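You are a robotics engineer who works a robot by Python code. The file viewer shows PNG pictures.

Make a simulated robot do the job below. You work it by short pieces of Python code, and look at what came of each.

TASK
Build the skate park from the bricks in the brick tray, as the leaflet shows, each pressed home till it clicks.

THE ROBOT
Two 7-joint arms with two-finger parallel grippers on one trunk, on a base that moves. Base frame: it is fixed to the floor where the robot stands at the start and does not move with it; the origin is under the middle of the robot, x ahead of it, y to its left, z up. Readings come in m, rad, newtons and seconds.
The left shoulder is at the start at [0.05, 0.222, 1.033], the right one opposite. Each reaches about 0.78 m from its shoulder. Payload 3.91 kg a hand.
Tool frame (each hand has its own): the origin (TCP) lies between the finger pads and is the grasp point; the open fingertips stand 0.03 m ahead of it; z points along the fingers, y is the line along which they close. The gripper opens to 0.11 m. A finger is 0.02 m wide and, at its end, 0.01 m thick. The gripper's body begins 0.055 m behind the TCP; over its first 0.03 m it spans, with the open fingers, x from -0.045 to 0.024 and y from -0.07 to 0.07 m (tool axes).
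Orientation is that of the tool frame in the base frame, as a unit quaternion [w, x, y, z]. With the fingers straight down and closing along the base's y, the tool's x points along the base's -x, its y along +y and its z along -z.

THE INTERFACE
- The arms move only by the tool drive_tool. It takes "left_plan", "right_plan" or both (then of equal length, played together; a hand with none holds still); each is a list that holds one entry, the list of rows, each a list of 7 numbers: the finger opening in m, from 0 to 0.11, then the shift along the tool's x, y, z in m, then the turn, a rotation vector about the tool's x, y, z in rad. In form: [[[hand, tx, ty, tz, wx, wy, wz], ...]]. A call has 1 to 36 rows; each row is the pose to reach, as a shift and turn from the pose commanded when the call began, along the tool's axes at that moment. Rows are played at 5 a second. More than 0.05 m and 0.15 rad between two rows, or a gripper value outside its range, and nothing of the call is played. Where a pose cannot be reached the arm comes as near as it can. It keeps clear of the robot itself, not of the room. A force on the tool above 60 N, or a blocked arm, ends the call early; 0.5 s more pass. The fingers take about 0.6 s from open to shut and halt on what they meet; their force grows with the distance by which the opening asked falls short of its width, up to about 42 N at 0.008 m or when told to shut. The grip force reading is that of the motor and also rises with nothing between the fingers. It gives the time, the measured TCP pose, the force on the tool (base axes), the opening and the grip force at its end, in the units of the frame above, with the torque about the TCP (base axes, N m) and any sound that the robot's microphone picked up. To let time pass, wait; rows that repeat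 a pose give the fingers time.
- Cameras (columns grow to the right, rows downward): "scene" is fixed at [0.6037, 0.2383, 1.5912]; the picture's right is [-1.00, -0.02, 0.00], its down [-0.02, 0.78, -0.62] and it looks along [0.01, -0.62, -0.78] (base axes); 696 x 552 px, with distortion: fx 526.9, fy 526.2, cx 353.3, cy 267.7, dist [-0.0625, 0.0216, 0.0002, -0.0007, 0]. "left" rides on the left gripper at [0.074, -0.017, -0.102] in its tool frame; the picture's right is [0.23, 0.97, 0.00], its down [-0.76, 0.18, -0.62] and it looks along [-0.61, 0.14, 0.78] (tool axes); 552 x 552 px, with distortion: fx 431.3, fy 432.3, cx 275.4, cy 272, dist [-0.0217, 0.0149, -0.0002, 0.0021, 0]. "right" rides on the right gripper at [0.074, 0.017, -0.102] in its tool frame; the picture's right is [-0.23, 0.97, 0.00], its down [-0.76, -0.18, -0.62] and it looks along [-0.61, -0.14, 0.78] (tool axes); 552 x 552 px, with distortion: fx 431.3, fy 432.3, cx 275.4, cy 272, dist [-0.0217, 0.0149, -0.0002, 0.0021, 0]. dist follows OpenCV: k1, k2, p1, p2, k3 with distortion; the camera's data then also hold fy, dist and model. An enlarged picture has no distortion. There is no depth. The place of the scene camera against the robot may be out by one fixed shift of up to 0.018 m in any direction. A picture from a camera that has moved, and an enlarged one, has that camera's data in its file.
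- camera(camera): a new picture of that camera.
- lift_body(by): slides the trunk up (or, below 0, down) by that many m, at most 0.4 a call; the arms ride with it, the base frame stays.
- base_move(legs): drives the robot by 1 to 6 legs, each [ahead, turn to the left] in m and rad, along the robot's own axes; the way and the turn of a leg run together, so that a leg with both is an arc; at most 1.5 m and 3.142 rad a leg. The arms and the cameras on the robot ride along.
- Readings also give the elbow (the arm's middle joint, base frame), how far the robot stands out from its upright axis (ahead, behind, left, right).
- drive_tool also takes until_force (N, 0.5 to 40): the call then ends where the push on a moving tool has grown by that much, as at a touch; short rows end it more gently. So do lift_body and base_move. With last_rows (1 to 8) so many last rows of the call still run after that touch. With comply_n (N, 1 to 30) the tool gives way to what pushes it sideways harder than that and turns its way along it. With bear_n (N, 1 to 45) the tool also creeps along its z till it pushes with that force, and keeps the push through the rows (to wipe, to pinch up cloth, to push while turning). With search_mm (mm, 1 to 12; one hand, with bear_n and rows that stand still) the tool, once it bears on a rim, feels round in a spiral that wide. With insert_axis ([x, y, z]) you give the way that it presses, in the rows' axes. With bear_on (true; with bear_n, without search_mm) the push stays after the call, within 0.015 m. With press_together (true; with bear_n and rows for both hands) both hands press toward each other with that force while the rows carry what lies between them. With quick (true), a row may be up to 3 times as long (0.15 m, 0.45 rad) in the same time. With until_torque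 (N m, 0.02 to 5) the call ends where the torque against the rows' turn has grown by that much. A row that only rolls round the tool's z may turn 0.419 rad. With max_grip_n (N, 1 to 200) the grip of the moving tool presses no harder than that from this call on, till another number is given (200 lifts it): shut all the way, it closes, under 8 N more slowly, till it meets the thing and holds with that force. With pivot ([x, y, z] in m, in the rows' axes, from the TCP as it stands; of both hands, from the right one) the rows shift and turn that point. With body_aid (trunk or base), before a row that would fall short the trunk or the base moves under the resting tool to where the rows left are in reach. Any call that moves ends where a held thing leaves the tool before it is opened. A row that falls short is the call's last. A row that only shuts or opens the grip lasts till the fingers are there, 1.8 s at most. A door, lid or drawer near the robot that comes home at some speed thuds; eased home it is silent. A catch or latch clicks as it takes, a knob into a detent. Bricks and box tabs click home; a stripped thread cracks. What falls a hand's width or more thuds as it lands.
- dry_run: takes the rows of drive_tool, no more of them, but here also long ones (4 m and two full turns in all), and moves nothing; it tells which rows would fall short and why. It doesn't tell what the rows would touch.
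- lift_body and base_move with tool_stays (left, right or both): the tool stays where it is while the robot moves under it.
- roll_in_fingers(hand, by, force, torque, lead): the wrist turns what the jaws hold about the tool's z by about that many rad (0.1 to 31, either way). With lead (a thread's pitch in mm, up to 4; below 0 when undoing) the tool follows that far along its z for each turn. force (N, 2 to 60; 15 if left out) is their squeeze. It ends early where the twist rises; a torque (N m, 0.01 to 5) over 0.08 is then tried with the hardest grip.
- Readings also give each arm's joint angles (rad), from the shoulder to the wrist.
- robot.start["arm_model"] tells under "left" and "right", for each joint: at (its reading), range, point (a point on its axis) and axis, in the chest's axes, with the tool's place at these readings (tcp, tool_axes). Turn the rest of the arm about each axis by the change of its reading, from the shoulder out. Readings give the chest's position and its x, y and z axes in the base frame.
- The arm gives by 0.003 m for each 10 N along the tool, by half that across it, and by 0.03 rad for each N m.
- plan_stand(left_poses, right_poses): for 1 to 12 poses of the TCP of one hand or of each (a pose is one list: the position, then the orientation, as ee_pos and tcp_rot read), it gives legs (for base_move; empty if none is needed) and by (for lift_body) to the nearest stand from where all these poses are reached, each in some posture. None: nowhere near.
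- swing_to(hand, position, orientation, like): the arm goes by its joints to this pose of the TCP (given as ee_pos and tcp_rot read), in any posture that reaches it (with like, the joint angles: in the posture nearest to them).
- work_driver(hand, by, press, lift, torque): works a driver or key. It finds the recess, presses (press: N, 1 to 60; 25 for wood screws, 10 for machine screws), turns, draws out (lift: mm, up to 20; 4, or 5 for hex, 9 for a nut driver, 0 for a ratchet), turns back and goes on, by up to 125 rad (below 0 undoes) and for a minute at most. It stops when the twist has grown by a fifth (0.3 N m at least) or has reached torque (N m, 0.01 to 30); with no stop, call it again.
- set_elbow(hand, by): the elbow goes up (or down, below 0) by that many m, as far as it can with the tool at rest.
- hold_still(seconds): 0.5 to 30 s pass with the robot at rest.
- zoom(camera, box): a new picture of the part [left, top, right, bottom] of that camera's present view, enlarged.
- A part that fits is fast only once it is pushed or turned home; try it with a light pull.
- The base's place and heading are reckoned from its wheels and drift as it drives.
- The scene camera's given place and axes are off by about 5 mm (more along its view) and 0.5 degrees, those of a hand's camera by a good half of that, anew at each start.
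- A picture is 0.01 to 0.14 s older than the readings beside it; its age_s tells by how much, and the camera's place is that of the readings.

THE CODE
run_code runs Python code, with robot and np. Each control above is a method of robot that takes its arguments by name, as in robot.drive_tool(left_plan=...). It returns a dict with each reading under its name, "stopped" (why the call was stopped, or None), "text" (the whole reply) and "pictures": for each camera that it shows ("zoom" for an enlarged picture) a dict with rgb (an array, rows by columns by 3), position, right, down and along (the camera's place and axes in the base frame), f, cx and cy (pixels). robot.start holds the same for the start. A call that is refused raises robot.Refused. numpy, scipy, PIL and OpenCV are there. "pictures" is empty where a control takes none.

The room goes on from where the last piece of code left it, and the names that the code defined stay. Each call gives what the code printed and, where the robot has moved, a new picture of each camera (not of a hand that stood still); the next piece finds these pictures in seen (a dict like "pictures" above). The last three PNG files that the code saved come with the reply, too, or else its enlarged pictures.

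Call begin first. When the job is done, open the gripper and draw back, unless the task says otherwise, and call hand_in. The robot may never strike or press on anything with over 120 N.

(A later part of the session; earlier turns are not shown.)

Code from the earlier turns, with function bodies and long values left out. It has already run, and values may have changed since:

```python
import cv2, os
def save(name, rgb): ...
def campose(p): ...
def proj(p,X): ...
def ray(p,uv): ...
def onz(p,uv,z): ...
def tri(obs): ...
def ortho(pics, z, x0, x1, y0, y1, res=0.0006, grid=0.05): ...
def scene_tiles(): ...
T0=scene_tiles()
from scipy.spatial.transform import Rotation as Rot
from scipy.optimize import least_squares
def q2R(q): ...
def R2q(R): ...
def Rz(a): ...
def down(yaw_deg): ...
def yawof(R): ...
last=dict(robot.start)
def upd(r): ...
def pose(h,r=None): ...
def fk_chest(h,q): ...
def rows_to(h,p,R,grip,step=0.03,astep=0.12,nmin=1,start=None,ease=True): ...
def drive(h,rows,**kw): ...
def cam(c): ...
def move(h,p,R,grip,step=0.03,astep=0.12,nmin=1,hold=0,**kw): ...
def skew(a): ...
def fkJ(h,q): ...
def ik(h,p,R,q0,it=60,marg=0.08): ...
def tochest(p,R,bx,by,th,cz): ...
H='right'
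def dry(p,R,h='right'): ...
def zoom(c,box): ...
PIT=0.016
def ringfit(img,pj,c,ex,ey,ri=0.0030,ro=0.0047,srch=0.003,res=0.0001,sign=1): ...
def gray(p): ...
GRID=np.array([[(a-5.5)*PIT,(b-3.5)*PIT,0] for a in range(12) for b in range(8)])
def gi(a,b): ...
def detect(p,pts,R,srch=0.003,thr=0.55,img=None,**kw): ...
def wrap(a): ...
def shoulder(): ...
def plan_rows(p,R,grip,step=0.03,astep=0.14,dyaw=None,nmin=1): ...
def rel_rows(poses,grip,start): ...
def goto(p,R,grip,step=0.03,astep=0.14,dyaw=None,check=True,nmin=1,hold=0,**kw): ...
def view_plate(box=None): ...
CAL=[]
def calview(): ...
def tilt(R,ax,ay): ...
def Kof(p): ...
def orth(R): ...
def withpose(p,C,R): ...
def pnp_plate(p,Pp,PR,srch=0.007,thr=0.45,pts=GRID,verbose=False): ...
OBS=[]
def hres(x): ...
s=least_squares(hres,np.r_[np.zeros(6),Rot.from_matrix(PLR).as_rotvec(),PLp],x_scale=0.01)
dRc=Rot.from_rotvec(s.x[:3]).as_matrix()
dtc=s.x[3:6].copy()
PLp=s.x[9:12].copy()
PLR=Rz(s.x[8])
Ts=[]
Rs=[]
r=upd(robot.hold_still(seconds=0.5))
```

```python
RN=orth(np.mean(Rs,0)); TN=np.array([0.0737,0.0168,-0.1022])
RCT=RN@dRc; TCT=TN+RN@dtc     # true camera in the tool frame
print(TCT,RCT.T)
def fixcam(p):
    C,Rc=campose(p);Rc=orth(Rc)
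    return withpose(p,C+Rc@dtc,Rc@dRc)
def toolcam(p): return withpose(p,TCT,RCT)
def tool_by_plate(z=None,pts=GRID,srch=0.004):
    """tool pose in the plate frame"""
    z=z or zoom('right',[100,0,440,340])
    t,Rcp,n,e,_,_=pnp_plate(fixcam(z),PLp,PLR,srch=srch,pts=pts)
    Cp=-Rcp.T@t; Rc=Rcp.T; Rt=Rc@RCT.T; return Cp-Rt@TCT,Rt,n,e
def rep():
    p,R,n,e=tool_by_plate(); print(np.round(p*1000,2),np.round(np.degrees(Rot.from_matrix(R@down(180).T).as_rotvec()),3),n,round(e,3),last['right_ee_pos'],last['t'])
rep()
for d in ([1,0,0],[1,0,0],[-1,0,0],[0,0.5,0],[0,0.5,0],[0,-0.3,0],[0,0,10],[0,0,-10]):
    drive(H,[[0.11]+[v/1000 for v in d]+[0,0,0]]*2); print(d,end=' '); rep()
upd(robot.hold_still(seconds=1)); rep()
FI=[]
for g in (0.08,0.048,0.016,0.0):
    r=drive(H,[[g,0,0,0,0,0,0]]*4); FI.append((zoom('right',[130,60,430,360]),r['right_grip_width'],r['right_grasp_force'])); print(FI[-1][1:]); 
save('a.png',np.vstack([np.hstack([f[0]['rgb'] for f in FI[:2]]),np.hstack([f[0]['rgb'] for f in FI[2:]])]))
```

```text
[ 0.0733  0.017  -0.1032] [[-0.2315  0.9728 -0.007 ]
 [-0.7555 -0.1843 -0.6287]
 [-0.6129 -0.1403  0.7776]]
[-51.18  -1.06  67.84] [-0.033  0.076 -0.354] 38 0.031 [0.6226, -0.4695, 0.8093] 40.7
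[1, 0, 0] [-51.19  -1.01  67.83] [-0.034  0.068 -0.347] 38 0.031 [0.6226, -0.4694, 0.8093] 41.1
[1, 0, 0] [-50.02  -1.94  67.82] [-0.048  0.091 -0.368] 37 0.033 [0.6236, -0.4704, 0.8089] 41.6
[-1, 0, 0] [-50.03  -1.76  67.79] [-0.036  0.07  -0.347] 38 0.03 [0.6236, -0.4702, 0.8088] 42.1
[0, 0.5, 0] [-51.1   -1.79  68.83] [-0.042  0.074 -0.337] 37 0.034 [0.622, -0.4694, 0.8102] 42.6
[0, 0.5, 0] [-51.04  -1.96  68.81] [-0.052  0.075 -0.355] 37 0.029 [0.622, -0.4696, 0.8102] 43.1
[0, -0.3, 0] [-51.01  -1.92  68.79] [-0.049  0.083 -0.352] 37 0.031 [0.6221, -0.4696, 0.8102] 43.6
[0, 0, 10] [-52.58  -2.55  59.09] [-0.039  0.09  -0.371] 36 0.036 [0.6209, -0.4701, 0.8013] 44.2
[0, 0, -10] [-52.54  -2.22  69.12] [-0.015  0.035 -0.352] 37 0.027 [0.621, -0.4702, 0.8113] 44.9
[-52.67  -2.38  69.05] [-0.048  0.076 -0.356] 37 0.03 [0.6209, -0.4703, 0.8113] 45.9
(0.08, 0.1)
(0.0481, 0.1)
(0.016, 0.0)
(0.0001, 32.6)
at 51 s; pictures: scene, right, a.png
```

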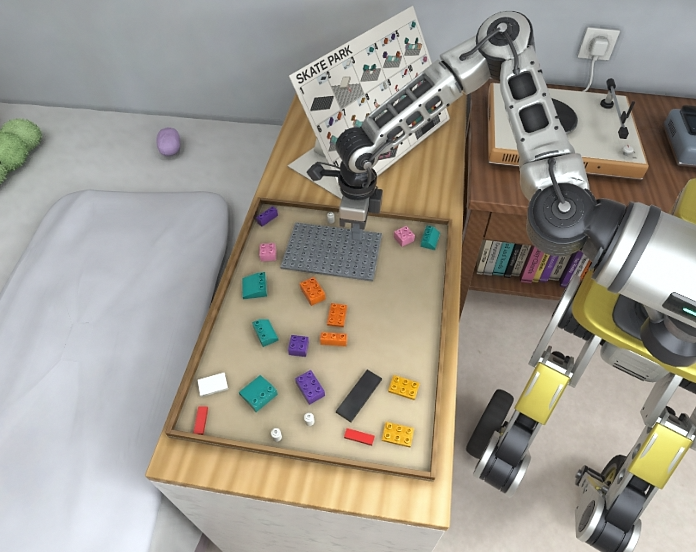

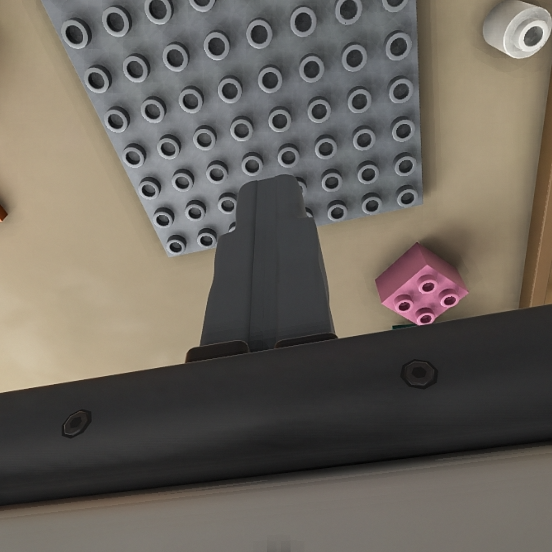

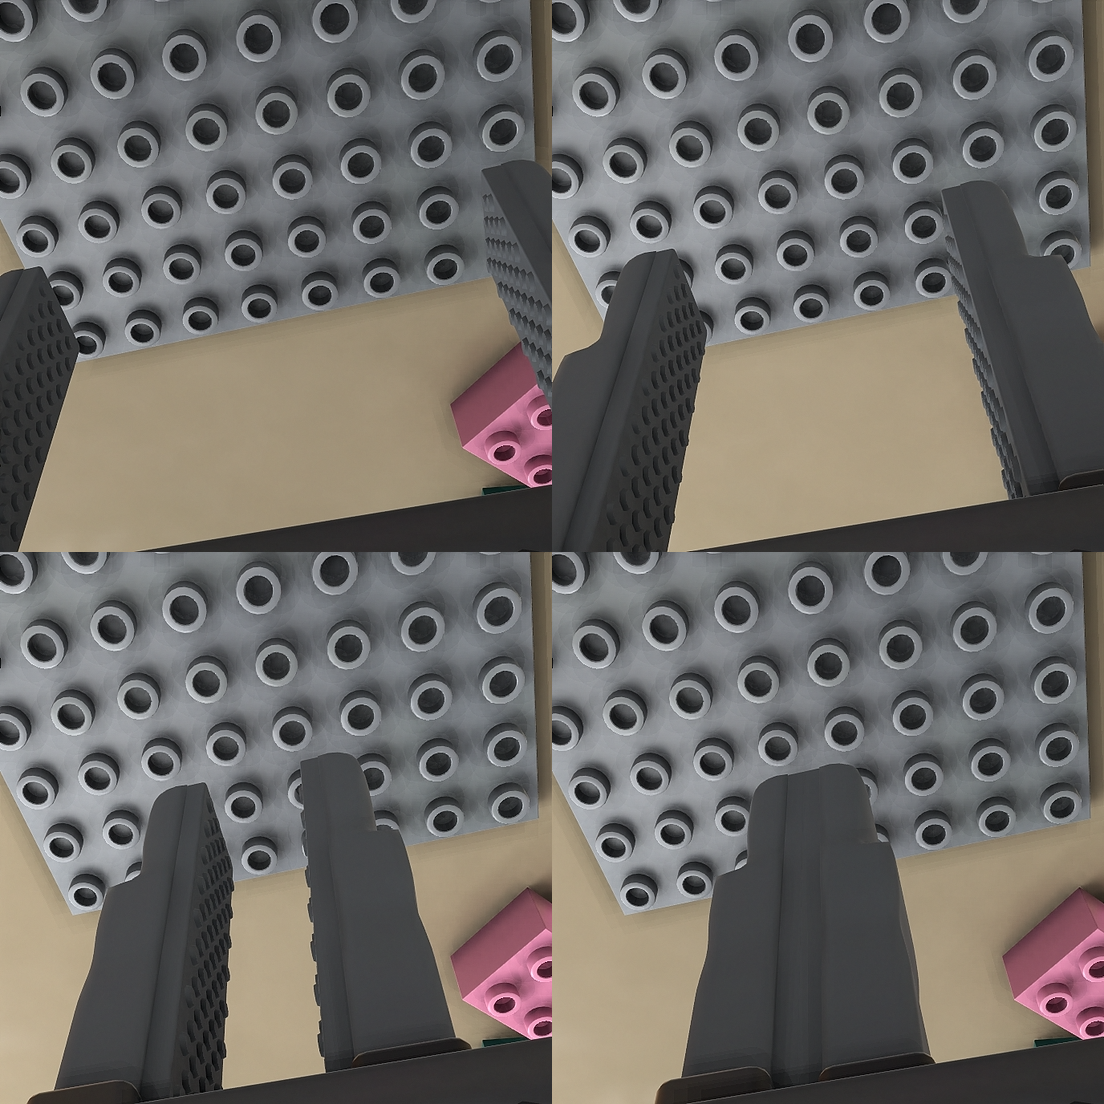

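```python
FZ=[]
for g in (0.07,0.03):
    r=drive(H,[[g,0,0,0,0,0,0]]*4); 
    for sg in (-1,1):
        full=toolcam(seen['right']); uv=proj(full,[0.0,sg*g/2,0.03])[0]
        z=zoom('right',[uv[0]-46,uv[1]-50,uv[0]+46,uv[1]+42]); FZ.append((z,sg,r['right_grip_width']))
ims=[]
for z,sg,g in FZ:
    im=z['rgb'].copy(); im=np.clip(im.astype(float)*1.5,0,255).astype(np.uint8)
    for x in (-0.01,0.01):
        uv=proj(toolcam(z),[x,sg*g/2,0.03])[0]; cv2.drawMarker(im,tuple(int(round(v)) for v in uv),(255,0,0),0,12); print(uv)
    ims.append(im)
save('a.png',np.vstack([np.hstack(ims[:2]),np.hstack(ims[2:])]))
```

```text
[334.9083 431.9602]
[213.5776 158.1329]
[291.3174 451.1917]
[259.1845 136.0632]
[323.2083 437.5222]
[224.5291 151.9983]
[305.6415 445.3375]
[245.3604 142.3021]
at 53 s; pictures: scene, right, a.png
```

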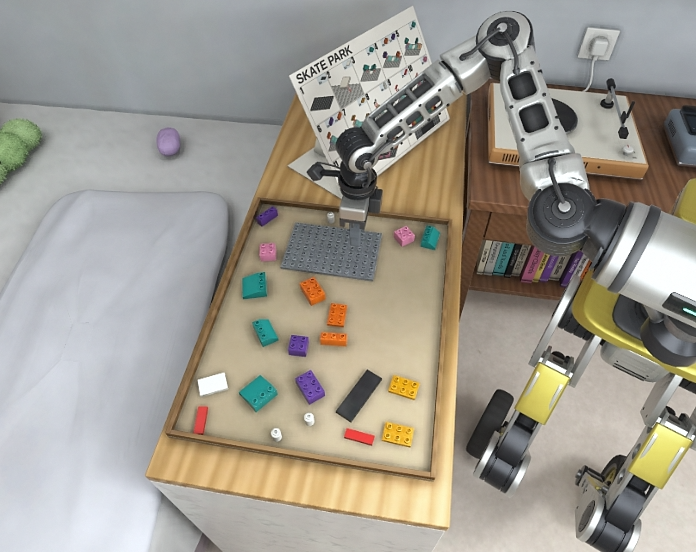

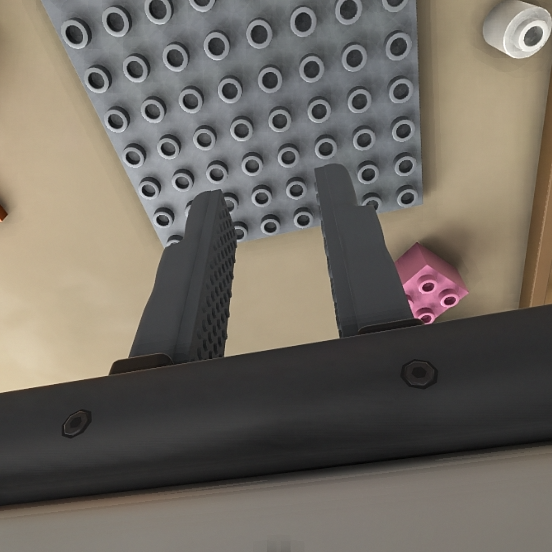

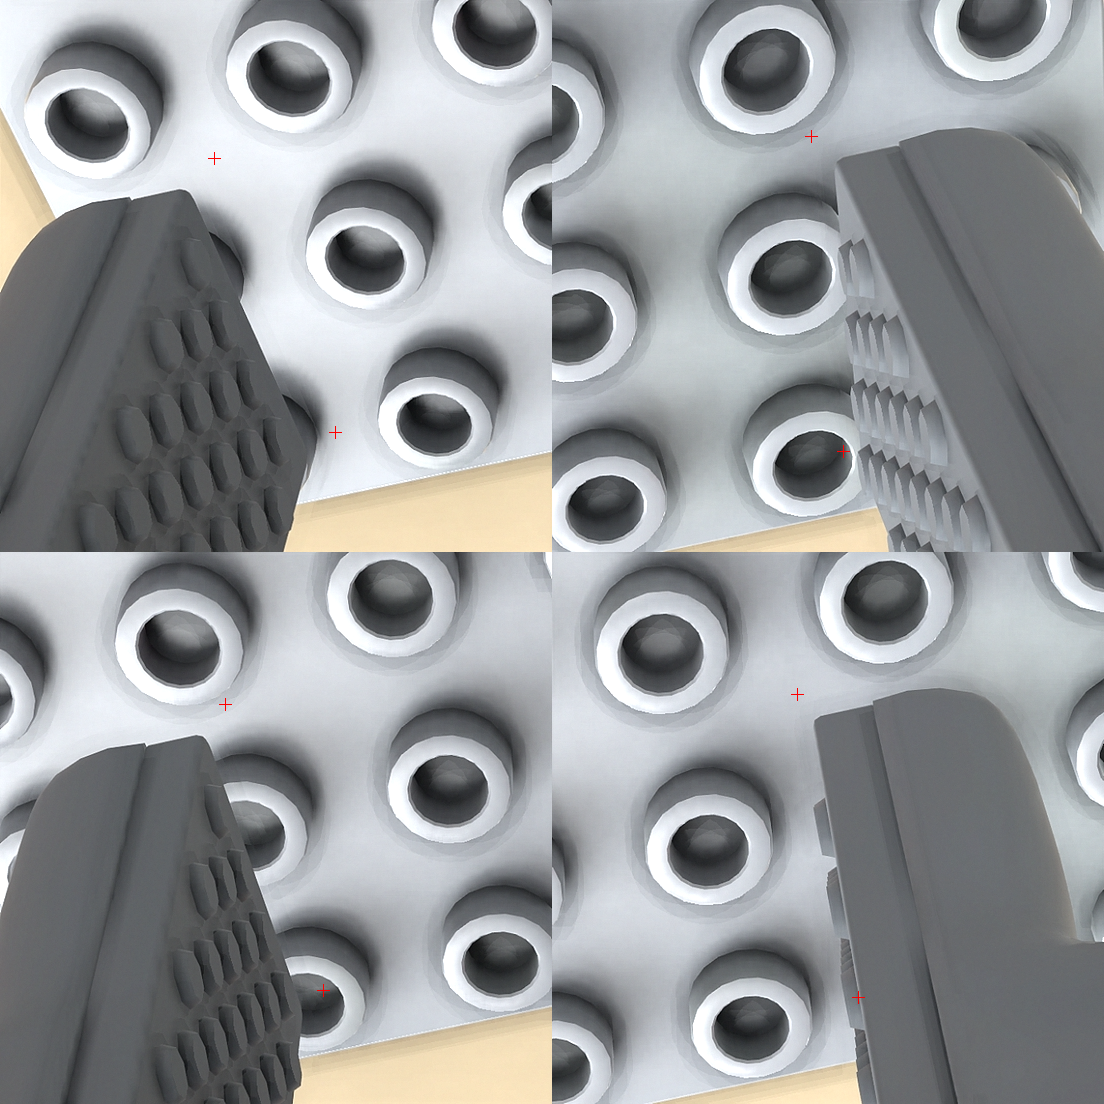

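```python
obs=[(0,(190,190)),(1,(284,157)),(2,(204,184)),(3,(263,164))]
def f(x):
    o=[]
    for k,uv in obs:
        z,sg,g=FZ[k]; o.append(proj(toolcam(z),[x[0],x[1]+sg*(g/2+x[2]),x[3]])[0]-uv)
    return np.concatenate(o)
sf=least_squares(f,[0.01,0,0,0.03],x_scale=0.001); print(sf.x*1000,f(sf.x))
print(onz(toolcam(FZ[0][0]),[(310,440)],sf.x[3])*1000,onz(toolcam(FZ[2][0]),[(300,448)],sf.x[3])*1000)
# touch the free floor next to the plate
r=goto([0.54,-0.40,0.80],down(-188),0.0)
r=goto([0.54,-0.40,0.772],down(-188),0.0)
print(r['right_ee_pos'],r['right_ft_force'])
r=drive(H,[[0,0,0,0.001*i,0,0,0] for i in range(1,17)],until_force=3)
print(r['text'])
r=upd(robot.hold_still(seconds=0.6)); print(r['right_ee_pos'],r['right_ft_force'],r['right_ft_torque'])
ZT=zoom('right',[200,0,552,352]); save('a.png',ZT['rgb'])
```

```text
[ 9.8236 -0.1118  0.8831 27.1225] [-0.7178 -0.9859 -0.1915  1.0829  0.1712 -1.3902  0.7081  1.1715]
[[ -8.4078 -35.5841  27.1225]] [[ -8.5972 -15.9348  27.1225]]
[0.5405, -0.4007, 0.7733] [-0.3, 0.4, -0.4]
STOPPED: stopped in row 16 (right hand): the force on the tool changed by as much as was asked; the commanded pose now lies on the row's line, as far along as the tool got
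t: 59.3
left_ee_pos: [0.1088, 0.1704, 1.0185]
left_tcp_rot: [-0.001, 0.859, -0.512, 0.0]
left_ft_force: [-0.3, 0.4, 0.2]
left_ft_torque: [0.0, -0.03, 0.01]
left_grip_width: 0.1101
left_grasp_force: 0.0
left_joint angles: [2.573, 0.874, -2.1, 2.082, 2.225, -1.555, 2.075]
left_elbow: [-0.1804, 0.1562, 1.1968]
right_ee_pos: [0.5405, -0.399, 0.7593]
right_tcp_rot: [0.0, 0.998, -0.066, 0.0]
right_ft_force: [0.1, -0.8, 0.6]
right_ft_torque: [-0.01, 0.01, -0.01]
right_grip_width: 0.0
right_grasp_force: 32.4
right_joint angles: [0.574, 2.4, -1.705, 2.377, -1.637, 0.482, 1.124]
right_elbow: [0.4514, -0.4978, 1.2076]
right joints allow a turn about the tool's z of: [1.92, -5.411]
trunk travel left (down, up): [-0.275, 0.207]
robot x, y, heading: [0.1076, -0.2131, 1.025]
stands out: [0.397, 0.293, 0.508, 0.561]
chest position: [0.109, -0.2159, 1.0337]
chest axes: [[0.518, 0.8554, 0.0], [-0.8554, 0.518, 0.0], [0.0, 0.0, 1.0]]
stopped in row 16 (right hand): the force on the tool changed by as much as was asked; the commanded pose now lies on the row's line, as far along as the tool got
[0.5419, -0.3973, 0.759] [0.6, 0.2, -0.3] [-0.03, -0.01, -0.01]
at 60 s; pictures: scene, right, a.png
```

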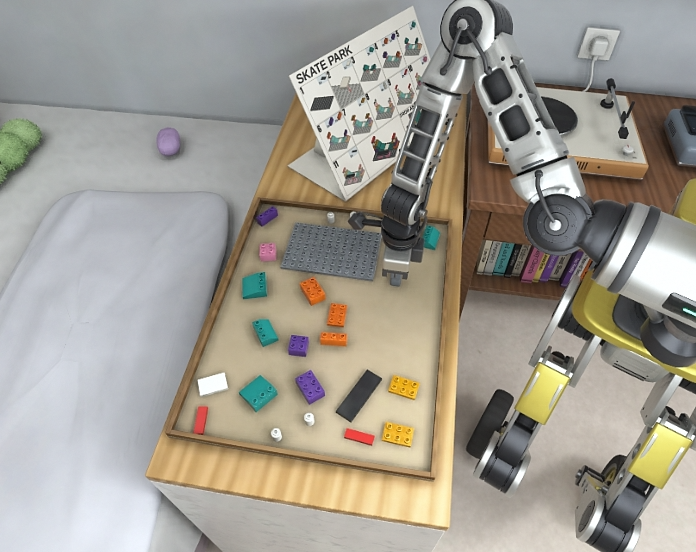

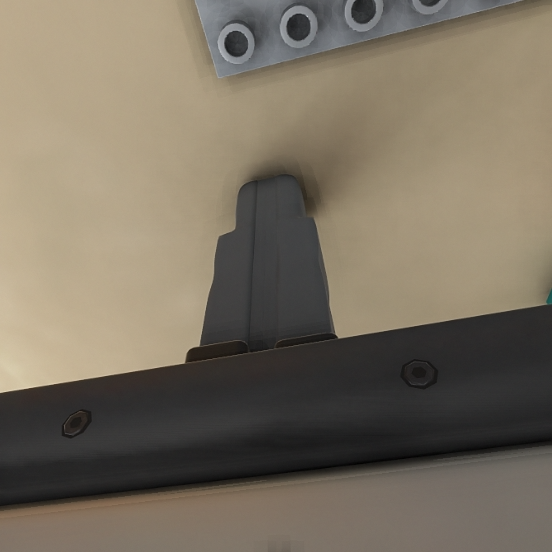

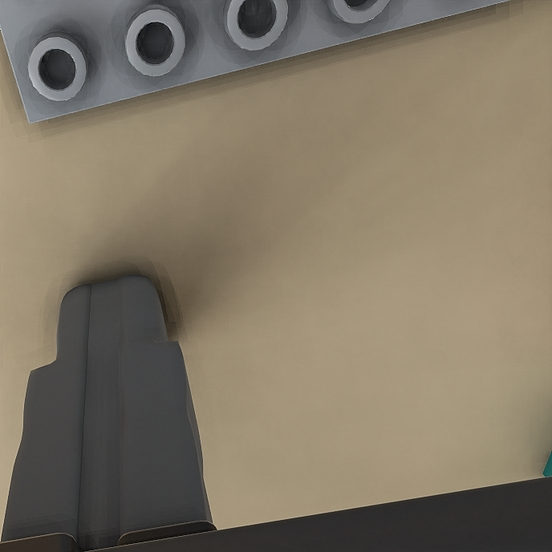

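```python
for i in range(3):
    r=drive(H,[[0,0,0,0.001,0,0,0]]*3); print(r['right_ee_pos'],r['right_ft_force'],r['right_ft_torque'])
    if r['right_ft_force'][2]>6: break
r=goto([0.54,-0.40,0.80],down(-188),0.0)
r=goto([0.64,-0.44,0.83],down(-188),0.11)
# plate side measurements
z=zoom('right',[100,0,440,340]); p,R,n,e=tool_by_plate(z); print(p,n,e)
t,Rcp,n,e,Pp,PR=pnp_plate(fixcam(z),PLp,PLR)
zz=withpose(z,-Rcp.T@t,Rcp.T)
uv=proj(zz,[-0.096,0.064,-0.0035])[0]; print(uv)
r=goto([0.56,-0.44,0.80],down(-60),0.11)
z=zoom('right',[100,0,440,340]); t,Rcp,n,e,Pp,PR=pnp_plate(fixcam(z),PLp,PLR); print(n,e,Pp)
full=withpose(cam('right'),-Rcp.T@t,Rcp.T)
uv=proj(full,[-0.09,0.058,-0.004])[0]; print(uv)
ZC=withpose(zoom('right',[uv[0]-60,uv[1]-60,uv[0]+60,uv[1]+60]),-Rcp.T@t,Rcp.T)
im=ZC['rgb'].copy()
def drawpts(im,p,X,col=(255,0,0),sz=8):
    for uv in proj(p,X): cv2.drawMarker(im,tuple(int(round(v)) for v in uv),col,0,sz)
drawpts(im,ZC,[[-0.096,0.064,-0.0035],[-0.096,0.064,-0.0099],[-0.096,0.048,-0.0035],[-0.096,0.048,-0.0099],[-0.08,0.064,-0.0035],[-0.08,0.064,-0.0099]])
save('a.png',cv2.resize(im,None,fx=2,fy=2,interpolation=cv2.INTER_CUBIC))
```

```text
[0.5417, -0.3974, 0.759] [2.1, 1.6, 4.0] [0.01, 0.0, -0.05]
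[0.5416, -0.3975, 0.759] [0.1, 0.9, 7.1] [0.06, 0.04, 0.01]
[-0.036   0.0294  0.0871] 38 0.032723080501165853
[225.7897 407.7288]
28 0.030125475186555225 [ 0.673  -0.4757  0.7423]
[380.1536 103.3097]
at 68 s; pictures: scene, right, a.png
```

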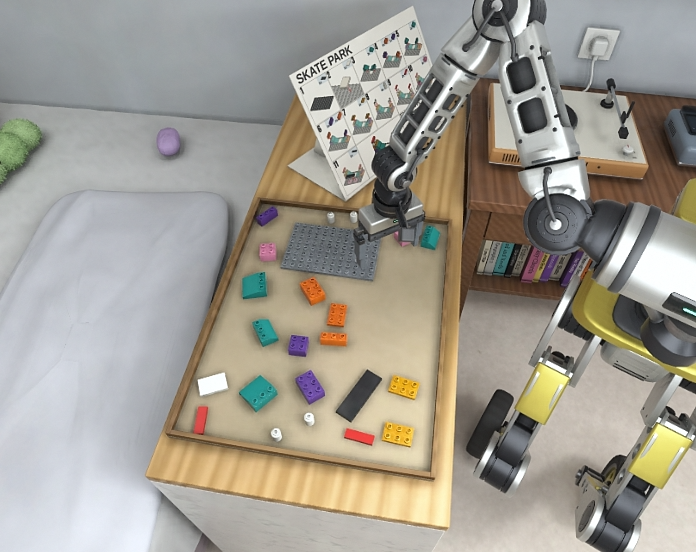

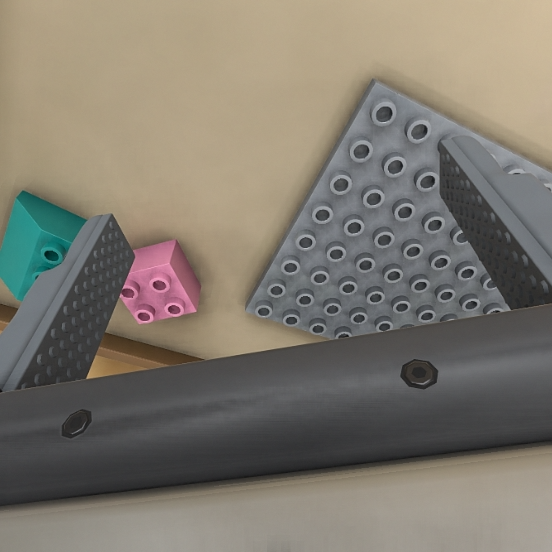

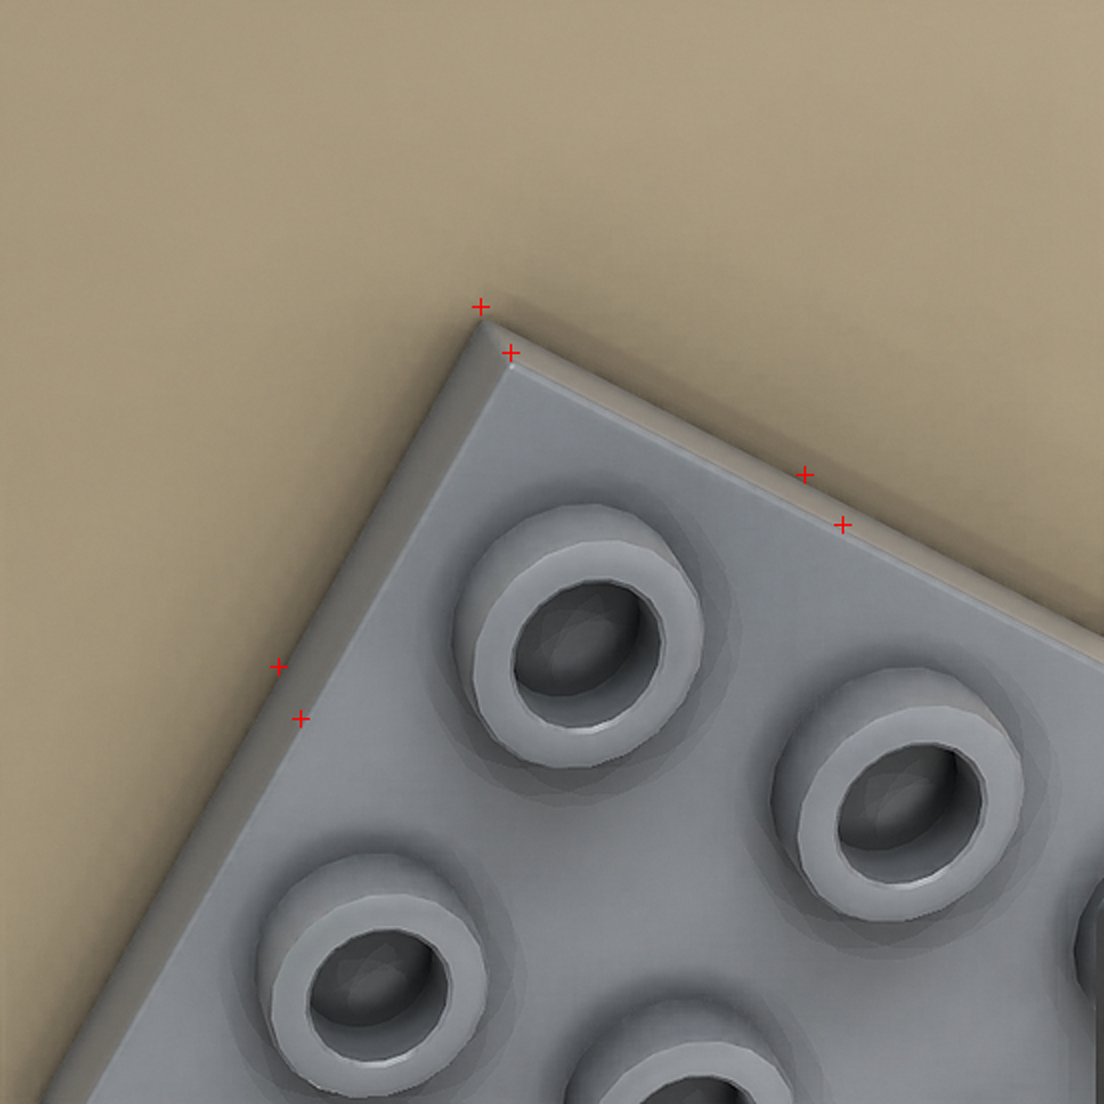

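```python
for uv in [(512,366),(483,320)]:
    uv=(np.array(uv)-0.5)/2
    s_=least_squares(lambda x:proj(ZC,[-0.096+x[0],0.064-x[0],-x[1]])[0]-uv,[0,0.004],x_scale=0.001); print(s_.x*1000)
im=cv2.resize(ZC['rgb'],None,fx=2,fy=2,interpolation=cv2.INTER_CUBIC)
th=np.linspace(0,2*np.pi,40)
for (a,b),h in [((0,7),0.0035),((1,7),0.0045),((0,6),0.004)]:
    for zz_ in (0,-h):
        X=GRID[gi(a,b)]+np.c_[0.0047*np.cos(th),0.0047*np.sin(th),np.full(40,zz_)]
        for uv in proj(ZC,X)*2+0.5: cv2.circle(im,tuple(int(round(v)) for v in uv),1,(255,0,0),-1)
save('a.png',im)
```

```text
[0.4479 3.815 ]
[0.381  9.9831]
at 68 s; pictures: a.png
```

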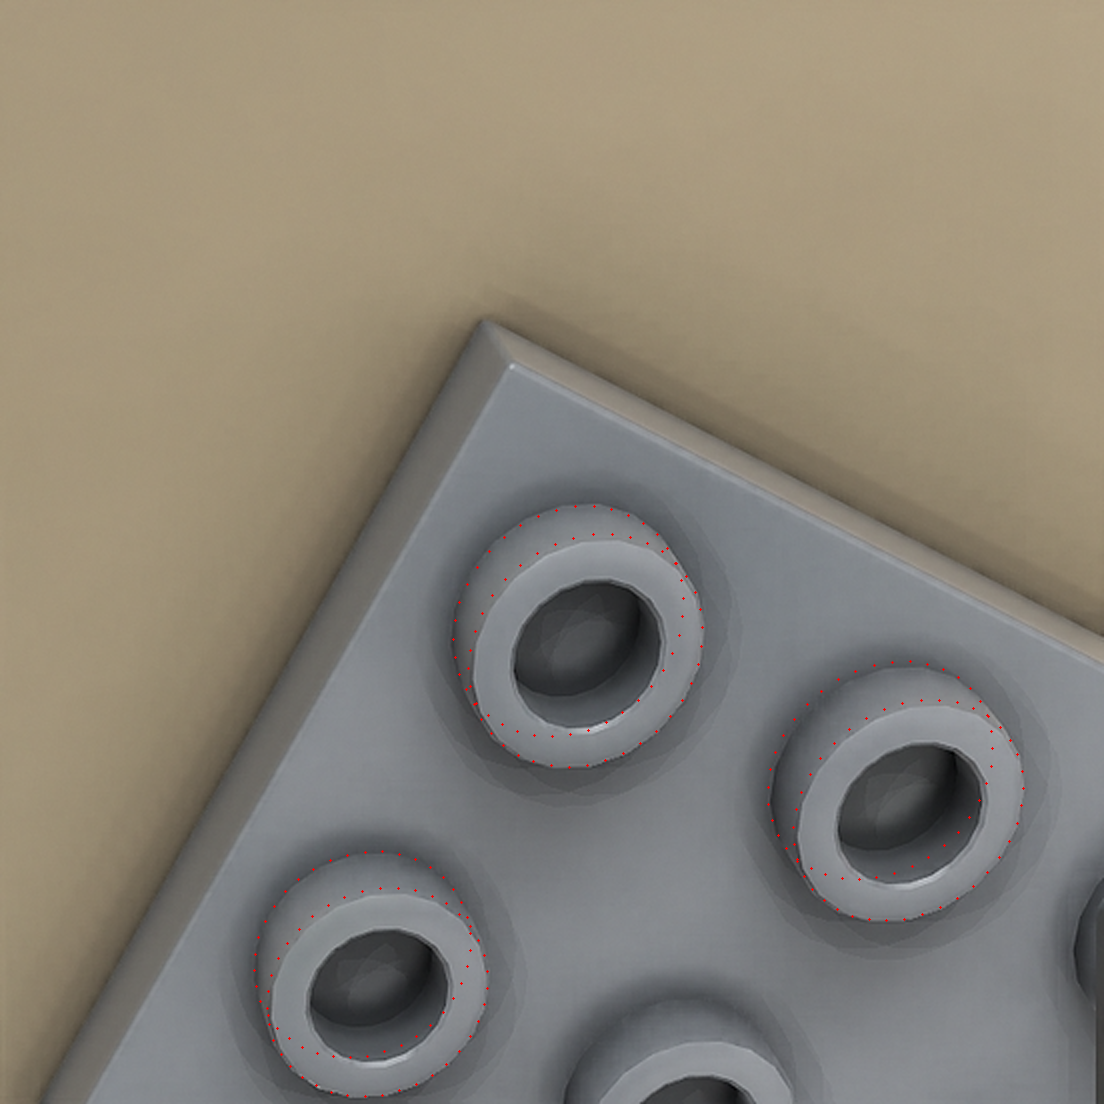

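```python
SH=0.0036;BH=0.0192;PH=0.0064;TIPZ=0.0271;TIPX=0.0005
FLOOR=PLp[2]-0.0100
LIP=0.0034
def make(nx,ny,h,studs=True,slope=False,rnd=False,ins=0.0003):
    a=nx*PIT/2-ins;b=ny*PIT/2-ins
    m=dict(nx=nx,ny=ny,h=h,rnd=rnd,slope=slope)
    st=[[(i-(nx-1)/2)*PIT,(j-(ny-1)/2)*PIT,h+SH] for i in range(1 if slope else nx) for j in range(ny)] if studs else []
    m['studs']=np.array(st).reshape(-1,3)
    P_=[];T_=[];N1=[];N2=[];W=[]
    def add(p,t,n1,n2,w=1.0): P_.append(p);T_.append(t);N1.append(n1);N2.append(n2);W.append(w)
    if not rnd:
        prof=[(-a,0),(a,0),(a,LIP),(-nx*PIT/2+PIT,h),(-a,h)] if slope else [(-a,0),(a,0),(a,h),(-a,h)]
        n=len(prof);nr=[]
        for i in range(n):
            d=np.subtract(prof[(i+1)%n],prof[i]);d/=np.linalg.norm(d);nr.append(np.array([d[1],0,-d[0]]))
        def seg(p,q,n1,n2):
            p=np.array(p);q=np.array(q);L_=np.linalg.norm(q-p);k=max(2,int(L_/0.0012))
            for s_ in np.linspace(0.0008/L_,1-0.0008/L_,k): add(p+(q-p)*s_,(q-p)/L_,n1,n2)
        for i in range(n):
            (x0,z0),(x1,z1)=prof[i],prof[(i+1)%n]
            seg([x0,-b,z0],[x0,b,z0],nr[i-1],nr[i])
            for sg in (-1,1): seg([x0,sg*b,z0],[x1,sg*b,z1],nr[i],np.array([0,sg,0.]))
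        m['verts']=np.array([[x,sg*b,z_] for x,z_ in prof for sg in (-1,1)])
    else:
        th=np.linspace(0,2*np.pi,40,endpoint=False)
        for t in th:
            c,s_=np.cos(t),np.sin(t)
            add([a*c,a*s_,h],[-s_,c,0],[0,0,1],[c,s_,0]); add([a*c,a*s_,0],[-s_,c,0],[0,0,-1],[c,s_,0])
        m['verts']=np.array([[a*np.cos(t),a*np.sin(t),z_] for t in th[::2] for z_ in (0,h)]); m['rad']=a
    for c0 in m['studs']:
        for t in np.linspace(0,2*np.pi,20,endpoint=False):
            c,s_=np.cos(t),np.sin(t)
            add(c0+[0.003*c,0.003*s_,0],[-s_,c,0],[0,0,1],[0,0,1],2.0)
    m.update(P=np.array(P_,float),T=np.array(T_,float),N1=np.array(N1,float),N2=np.array(N2,float),W=np.array(W))
    return m
def mkmodels():
    return dict(t23=make(2,3,PH,False),s33=make(3,3,BH,slope=True),s23=make(2,3,BH,slope=True),b23=make(2,3,BH),b13=make(1,3,BH),p23=make(2,3,PH),r11=make(1,1,BH,rnd=True),t13=make(1,3,PH,False),b22=make(2,2,BH),t62=make(6,2,PH,False),t26=make(2,6,PH,False))
MOD=mkmodels()
def visible(m,p,bp,bR,mask=None):
    C=bR.T@(np.array(p['position'])-bp); P_,T_,W=m['P'],m['T'],m['W']
    v=C-P_; v/=np.linalg.norm(v,axis=1)[:,None]
    ok=((v*m['N1']).sum(1)>0.03)|((v*m['N2']).sum(1)>0.03)
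    P_,T_,W,v=P_[ok],T_[ok],W[ok],v[ok]
    if m['rnd']:
        az=np.arctan2(C[1],C[0]);da=np.arccos(m['rad']/np.hypot(C[0],C[1])) if np.hypot(C[0],C[1])>m['rad']*1.2 else None
        if da:
            ex=np.array([[m['rad']*np.cos(az+sg*da),m['rad']*np.sin(az+sg*da),z_] for sg in(-1,1) for z_ in np.linspace(0.001,m['h']-0.001,12)])
            P_=np.vstack([P_,ex]);T_=np.vstack([T_,np.tile([0,0,1.],(len(ex),1))]);W=np.r_[W,np.ones(len(ex))]
            v=C-P_; v/=np.linalg.norm(v,axis=1)[:,None]
    ok=np.ones(len(P_),bool)
    for c0 in m['studs']:
        for zz_ in (c0[2],c0[2]-SH/2):
            q=P_+v*((zz_-P_[:,2])/v[:,2])[:,None]
            ok&=~((P_[:,2]<c0[2]-1e-4)&(np.hypot(q[:,0]-c0[0],q[:,1]-c0[1])<0.0053))
    P_,T_,W=P_[ok],T_[ok],W[ok]
    uv=proj(p,bp+P_@bR.T);h,w=p['rgb'].shape[:2]
    ok=(uv[:,0]>4)&(uv[:,0]<w-5)&(uv[:,1]>4)&(uv[:,1]<h-5)
    if mask is not None:
        ui=np.clip(uv.round().astype(int),0,[w-1,h-1]); ok&=mask[ui[:,1],ui[:,0]]==0
    return P_[ok],T_[ok],W[ok]
def grads(p,sig):
    im=cv2.cvtColor(np.ascontiguousarray(p['rgb']).astype(np.float32)/255,cv2.COLOR_RGB2Lab)
    im=cv2.GaussianBlur(im,(0,0),sig)
    return cv2.Sobel(im,cv2.CV_32F,1,0,ksize=3)/8*sig,cv2.Sobel(im,cv2.CV_32F,0,1,ksize=3)/8*sig
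def gsample(G,uv,n):
    u=uv[...,0].astype(np.float32);v=uv[...,1].astype(np.float32)
    gx=cv2.remap(G[0],u,v,cv2.INTER_LINEAR);gy=cv2.remap(G[1],u,v,cv2.INTER_LINEAR)
    a=np.linalg.norm(gx*n[...,0:1]+gy*n[...,1:2],axis=-1); b=np.linalg.norm(-gx*n[...,1:2]+gy*n[...,0:1],axis=-1)
    return np.maximum(a-b,0)
def uvn(p,bp,bR,P_,T_):
    uv=proj(p,bp+P_@bR.T);t=proj(p,bp+(P_+1e-4*T_)@bR.T)-uv;t/=np.linalg.norm(t,axis=1)[:,None]
    return uv,np.c_[-t[:,1],t[:,0]]
def pxmm(p,bp): return p['f']/((bp-np.array(p['position']))@np.array(p['along']))/1000
def coarse(m,p,bp,bR,rng=0.006,arng=8,mask=None):
    k=pxmm(p,bp);G=grads(p,max(1,0.45*k)); best=(-1,)
    P_,T_,W=visible(m,p,bp,bR,mask); g=np.arange(-rng,rng+1e-6,0.0006)
    D=np.array([[a,b,0] for a in g for b in g])
    for da in ([0] if m['rnd'] or arng==0 else np.arange(-arng,arng+0.1,1.5)):
        R=Rz(np.radians(da))@bR; _,n=uvn(p,bp,R,P_,T_)
        X=(bp+P_@R.T)[None]+D[:,None]; uv=proj(p,X.reshape(-1,3)).reshape(len(D),-1,2)
        sc=np.sqrt(np.minimum(gsample(G,uv,n[None]),8))@W/W.sum(); i=sc.argmax()
        if sc[i]>best[0]: best=(sc[i],bp+D[i],R)
    return best[1],best[2],best[0]
def refine(m,views,bp,bR,sig,ranges=(1.2,0.7,0.4),prior=None,masks=None):
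    """sig: prior sigma for [tx,ty,tz (m), rx,ry,rz (rad)] in the views' frame about prior pose"""
    sig=np.array(sig,float); pp,pR=prior or (bp,bR); masks=masks or [None]*len(views)
    Gs=[grads(p,max(0.9,0.1*pxmm(p,bp))) for p in views]
    x=np.r_[bp-pp,Rot.from_matrix(bR@pR.T).as_rotvec()]/sig
    ap=lambda x:(pp+x[:3]*sig[:3],Rot.from_rotvec(x[3:]*sig[3:]).as_matrix()@pR)
    for rg in ranges:
        bp,bR=ap(x);dat=[]
        for p,G,mk in zip(views,Gs,masks):
            k=pxmm(p,bp);P_,T_,W=visible(m,p,bp,bR,mk)
            if len(P_)<5: continue
            uv,n=uvn(p,bp,bR,P_,T_); rr=max(2.0,rg*k); ss=np.linspace(-rr,rr,int(rr*6)|1)
            g=gsample(G,uv[:,None]+ss[None,:,None]*n[:,None],n[:,None])
            pk=np.zeros_like(g,bool);pk[:,1:-1]=(g[:,1:-1]>=g[:,:-2])&(g[:,1:-1]>g[:,2:])
            gs=g*pk*np.exp(-0.5*(ss/rr/0.7)**2); i=gs.argmax(1); gm=(g*pk)[np.arange(len(i)),i]
            ok=gm>0.5
            dat.append((p,P_[ok],(uv+ss[i][:,None]*n)[ok],n[ok],(np.sqrt(W*np.minimum(gm,4)/4))[ok],k))
        def raw(x):
            bp,bR=ap(x); return np.concatenate([((proj(p,bp+P_@bR.T)-q)*n).sum(1)/k for p,P_,q,n,w,k in dat])
        w=np.concatenate([d[4] for d in dat])
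        def f(x):
            e=raw(x); c=0.25*rg
            return np.r_[w*np.sign(e)*c*np.sqrt(np.log1p((e/c)**2))/0.4,x]
        x=least_squares(f,x,diff_step=None,method='lm',x_scale='jac').x
    e=raw(x); bp,bR=ap(x)
    return bp,bR,dict(n=len(e),med=round(float(np.median(np.abs(e))),3),inl=round(float(np.mean(np.abs(e)<0.25)),2))
def overlay(p,m,bp,bR,im=None,col=(255,0,0),mask=None,sc=1):
    im=(cv2.resize(p['rgb'],None,fx=sc,fy=sc,interpolation=cv2.INTER_CUBIC) if sc!=1 else p['rgb'].copy()) if im is None else im
    P_,_,_=visible(m,p,bp,bR,mask)
    if len(P_):
        for uv in (proj(p,bp+P_@bR.T)+0.5)*sc-0.5: cv2.circle(im,tuple(int(round(v*16)) for v in uv),12,col,-1,cv2.LINE_AA,4)
    return im
# scene camera against the plate
def o2w(c,r_): return np.array([0.92-r_*0.0006,0.05-c*0.0006,0.742])
pc=o2w(900.5,423.75); Rp=Rz(np.radians(-8.4))
d=detect(T0[0],pc+GRID@Rp.T,Rp,thr=0.3)+[]; d1=detect(T0[1],pc+GRID@Rp.T,Rp,thr=0.3); print(len(d),len(d1))
def sres(x):
    o=[]
    for p,dd in ((T0[0],d),(T0[1],d1)):
        o.append((proj(p,x[:3]+GRID[[k[0] for k in dd]]@Rz(x[3]).T)-np.array([k[1] for k in dd])).ravel())
    return np.concatenate(o)
ss_=least_squares(sres,np.r_[pc,-0.146],loss='cauchy',f_scale=0.3,x_scale=0.01); print(ss_.x,np.degrees(ss_.x[3]),np.median(np.abs(sres(ss_.x))))
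Qs=PLR@Rz(ss_.x[3]).T; 
def fixscene(p):
    C,R=campose(p); return withpose(p,PLp+Qs@(C-ss_.x[:3]),Qs@orth(R))
print(fixscene(T0[0])['position'])
```

```text
85 69
[ 0.6648 -0.4782  0.7561 -0.1482] -8.492415968109382 0.1021239940346419
[0.6035 0.2398 1.5769]
at 68 s; pictures: none, as the robot has not moved
```

```python
INIT={'white':('t23',(355,60),(380.5,135.5),None),'redA':('t13',(219,85),(297,84),None),'redB':('t13',(232,492),(212,570),None),
'black':('t26',(277.5,485.5),(412.5,573),None),'yelA':('p23',(239,612),(227,665),None),'yelB':('p23',(385,634),(368,686),None),
's3A':('s33',(318,229),(357,268),(370,205)),'s3B':('s33',(725,195),(779,187),(720,135)),'s2A':('s23',(535,227),(583,200),(565,250)),'s2B':('s23',(959,759),(1012,774),(975,805)),
'pur23':('b23',(353,397),(399.5,367),None),'ora23':('b23',(705,379),(751.5,351),None),'ora13':('b13',(544,417),(541,472),None),'pur13':('b13',(1052,149),(1095,186),None),
'pinkA':('b22',(883.5,193.5),(910.5,190.5),None),'pinkB':('b22',(973.5,689.5),(996,674.5),None),
'rA':('r11',(228,299),(228,299),None),'rB':('r11',(276,387),(276,387),None),'rC':('r11',(1072,409),(1072,409),None),'rD':('r11',(1077,495),(1077,495),None),
'spareP':('b22',(502,335),(529.5,337.5),None),'spareO':('p23',(599.5,449.5),(653.5,456),None)}
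TS=[fixscene(t) for t in T0]
def o2z(c,z_):
    X=PLp+Qs@(o2w(*c)-ss_.x[:3]); C=TS[0]['position']; return C+(X-C)*(z_-C[2])/(X[2]-C[2])
BR={};ims=[t['rgb'].copy() for t in TS]
for nme,(ty,a,b,dn) in INIT.items():
    m=MOD[ty]; zt=FLOOR+m['h']+(SH if len(m['studs']) else 0)
    A,B=o2z(a,zt),o2z(b,zt); c=(A+B)/2; ey=(B-A) if a!=b else np.array([0,1.,0]); ey/=np.linalg.norm(ey); ex=np.cross(ey,[0,0,1])
    if dn:
        if (o2z(dn,FLOOR+0.005)-c)@ex<0: ex,ey=-ex,-ey
        c=c+ex*(m['nx']-1)/2*PIT
    bp=np.r_[c[:2],FLOOR];bR=np.stack([ex,ey,[0,0,1]],1)
    k=int(np.argmax([min(*proj(t,bp)[0],*(np.array(t['rgb'].shape[1::-1])-proj(t,bp)[0])) for t in TS]))
    bp2,bR2,sc=coarse(m,TS[k],bp,bR,rng=0.0024,arng=3)
    bp2,bR2,inf=refine(m,[TS[k]],bp2,bR2,[.005,.005,1e-6,1e-5,1e-5,1e-5 if m['rnd'] else .1])
    BR[nme]=dict(ty=ty,p=bp2,R=bR2); overlay(TS[k],m,bp2,bR2,ims[k])
    print(nme,bp2,round(np.degrees(np.arctan2(bR2[1,0],bR2[0,0])),1),inf,np.round((bp2-bp)*1000,1))
def grid(ims,nc):
    h=max(i.shape[0] for i in ims);w=max(i.shape[1] for i in ims)
    ims=[np.pad(i,((0,h-i.shape[0]),(0,w-i.shape[1]),(0,0))) for i in ims]
    while len(ims)%nc: ims.append(np.zeros_like(ims[0]))
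    return np.vstack([np.hstack(ims[i:i+nc]) for i in range(0,len(ims),nc)])
save('a.png',grid(ims[:4],2)); save('b.png',grid(ims[4:],2))
```

```text
white [ 0.8635 -0.1611  0.7318] 110.4 {'n': 210, 'med': 0.15, 'inl': 0.74} [ 0.9  0.1 -0. ]
redA [ 0.8705 -0.0954  0.7318] -178.0 {'n': 152, 'med': 0.13, 'inl': 0.86} [ 0.8  0.6 -0. ]
redB [ 0.6051 -0.0774  0.7318] 76.1 {'n': 168, 'med': 0.138, 'inl': 0.88} [0.2 0.3 0. ]
black [ 0.6072 -0.1511  0.7318] 147.4 {'n': 326, 'med': 0.127, 'inl': 0.75} [ 0.4 -0.5  0. ]
yelA [ 0.5419 -0.0836  0.7318] 78.3 {'n': 299, 'med': 0.14, 'inl': 0.83} [ 0.3 -0.   0. ]
yelB [ 0.5303 -0.1683  0.7318] 72.6 {'n': 300, 'med': 0.14, 'inl': 0.79} [0.4 0.1 0. ]
s3A [ 0.7815 -0.148   0.7318] -43.9 {'n': 301, 'med': 0.164, 'inl': 0.57} [ 0.2 -0.   0. ]
s3B [ 0.8219 -0.3742  0.7318] 10.3 {'n': 306, 'med': 0.246, 'inl': 0.5} [0.1 0.5 0. ]
s2A [ 0.7849 -0.2692  0.7318] -150.5 {'n': 266, 'med': 0.179, 'inl': 0.53} [ 0.3 -0.   0. ]
s2B [ 0.4656 -0.5142  0.7318] 163.9 {'n': 300, 'med': 0.174, 'inl': 0.73} [0.2 0.4 0. ]
pur23 [ 0.6926 -0.1601  0.7318] -146.0 {'n': 362, 'med': 0.148, 'inl': 0.83} [0.1 0.  0. ]
ora23 [ 0.705  -0.3643  0.7318] -148.7 {'n': 356, 'med': 0.161, 'inl': 0.83} [0.3 0.2 0. ]
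ora13 [ 0.6573 -0.2569  0.7318] 87.4 {'n': 253, 'med': 0.148, 'inl': 0.76} [0.  0.2 0. ]
pur13 [ 0.8219 -0.5639  0.7318] 138.5 {'n': 243, 'med': 0.181, 'inl': 0.77} [ 0.2 -0.1 -0. ]
pinkA [ 0.8064 -0.4612  0.7318] -172.3 {'n': 264, 'med': 0.173, 'inl': 0.72} [0.  0.2 0. ]
pinkB [ 0.5223 -0.5156  0.7318] -147.1 {'n': 276, 'med': 0.175, 'inl': 0.81} [-0.  0.  0.]
rA [ 0.74   -0.0732  0.7318] -0.0 {'n': 101, 'med': 0.129, 'inl': 0.81} [0.3 0.2 0. ]
rB [ 0.6889 -0.1018  0.7318] 0.0 {'n': 101, 'med': 0.143, 'inl': 0.8} [0.  0.1 0. ]
rC [ 0.6816 -0.5639  0.7318] 0.0 {'n': 96, 'med': 0.184, 'inl': 0.66} [ 0.2  0.6 -0. ]
rD [ 0.6317 -0.5678  0.7318] 0.0 {'n': 91, 'med': 0.182, 'inl': 0.76} [0.2 0.2 0. ]
spareP [ 0.7201 -0.2408  0.7318] 174.6 {'n': 282, 'med': 0.159, 'inl': 0.82} [0.1 0.1 0. ]
spareO [ 0.6541 -0.3143  0.7318] 174.1 {'n': 328, 'med': 0.156, 'inl': 0.73} [0.3 0.2 0. ]
at 68 s; pictures: a.png, b.png
```

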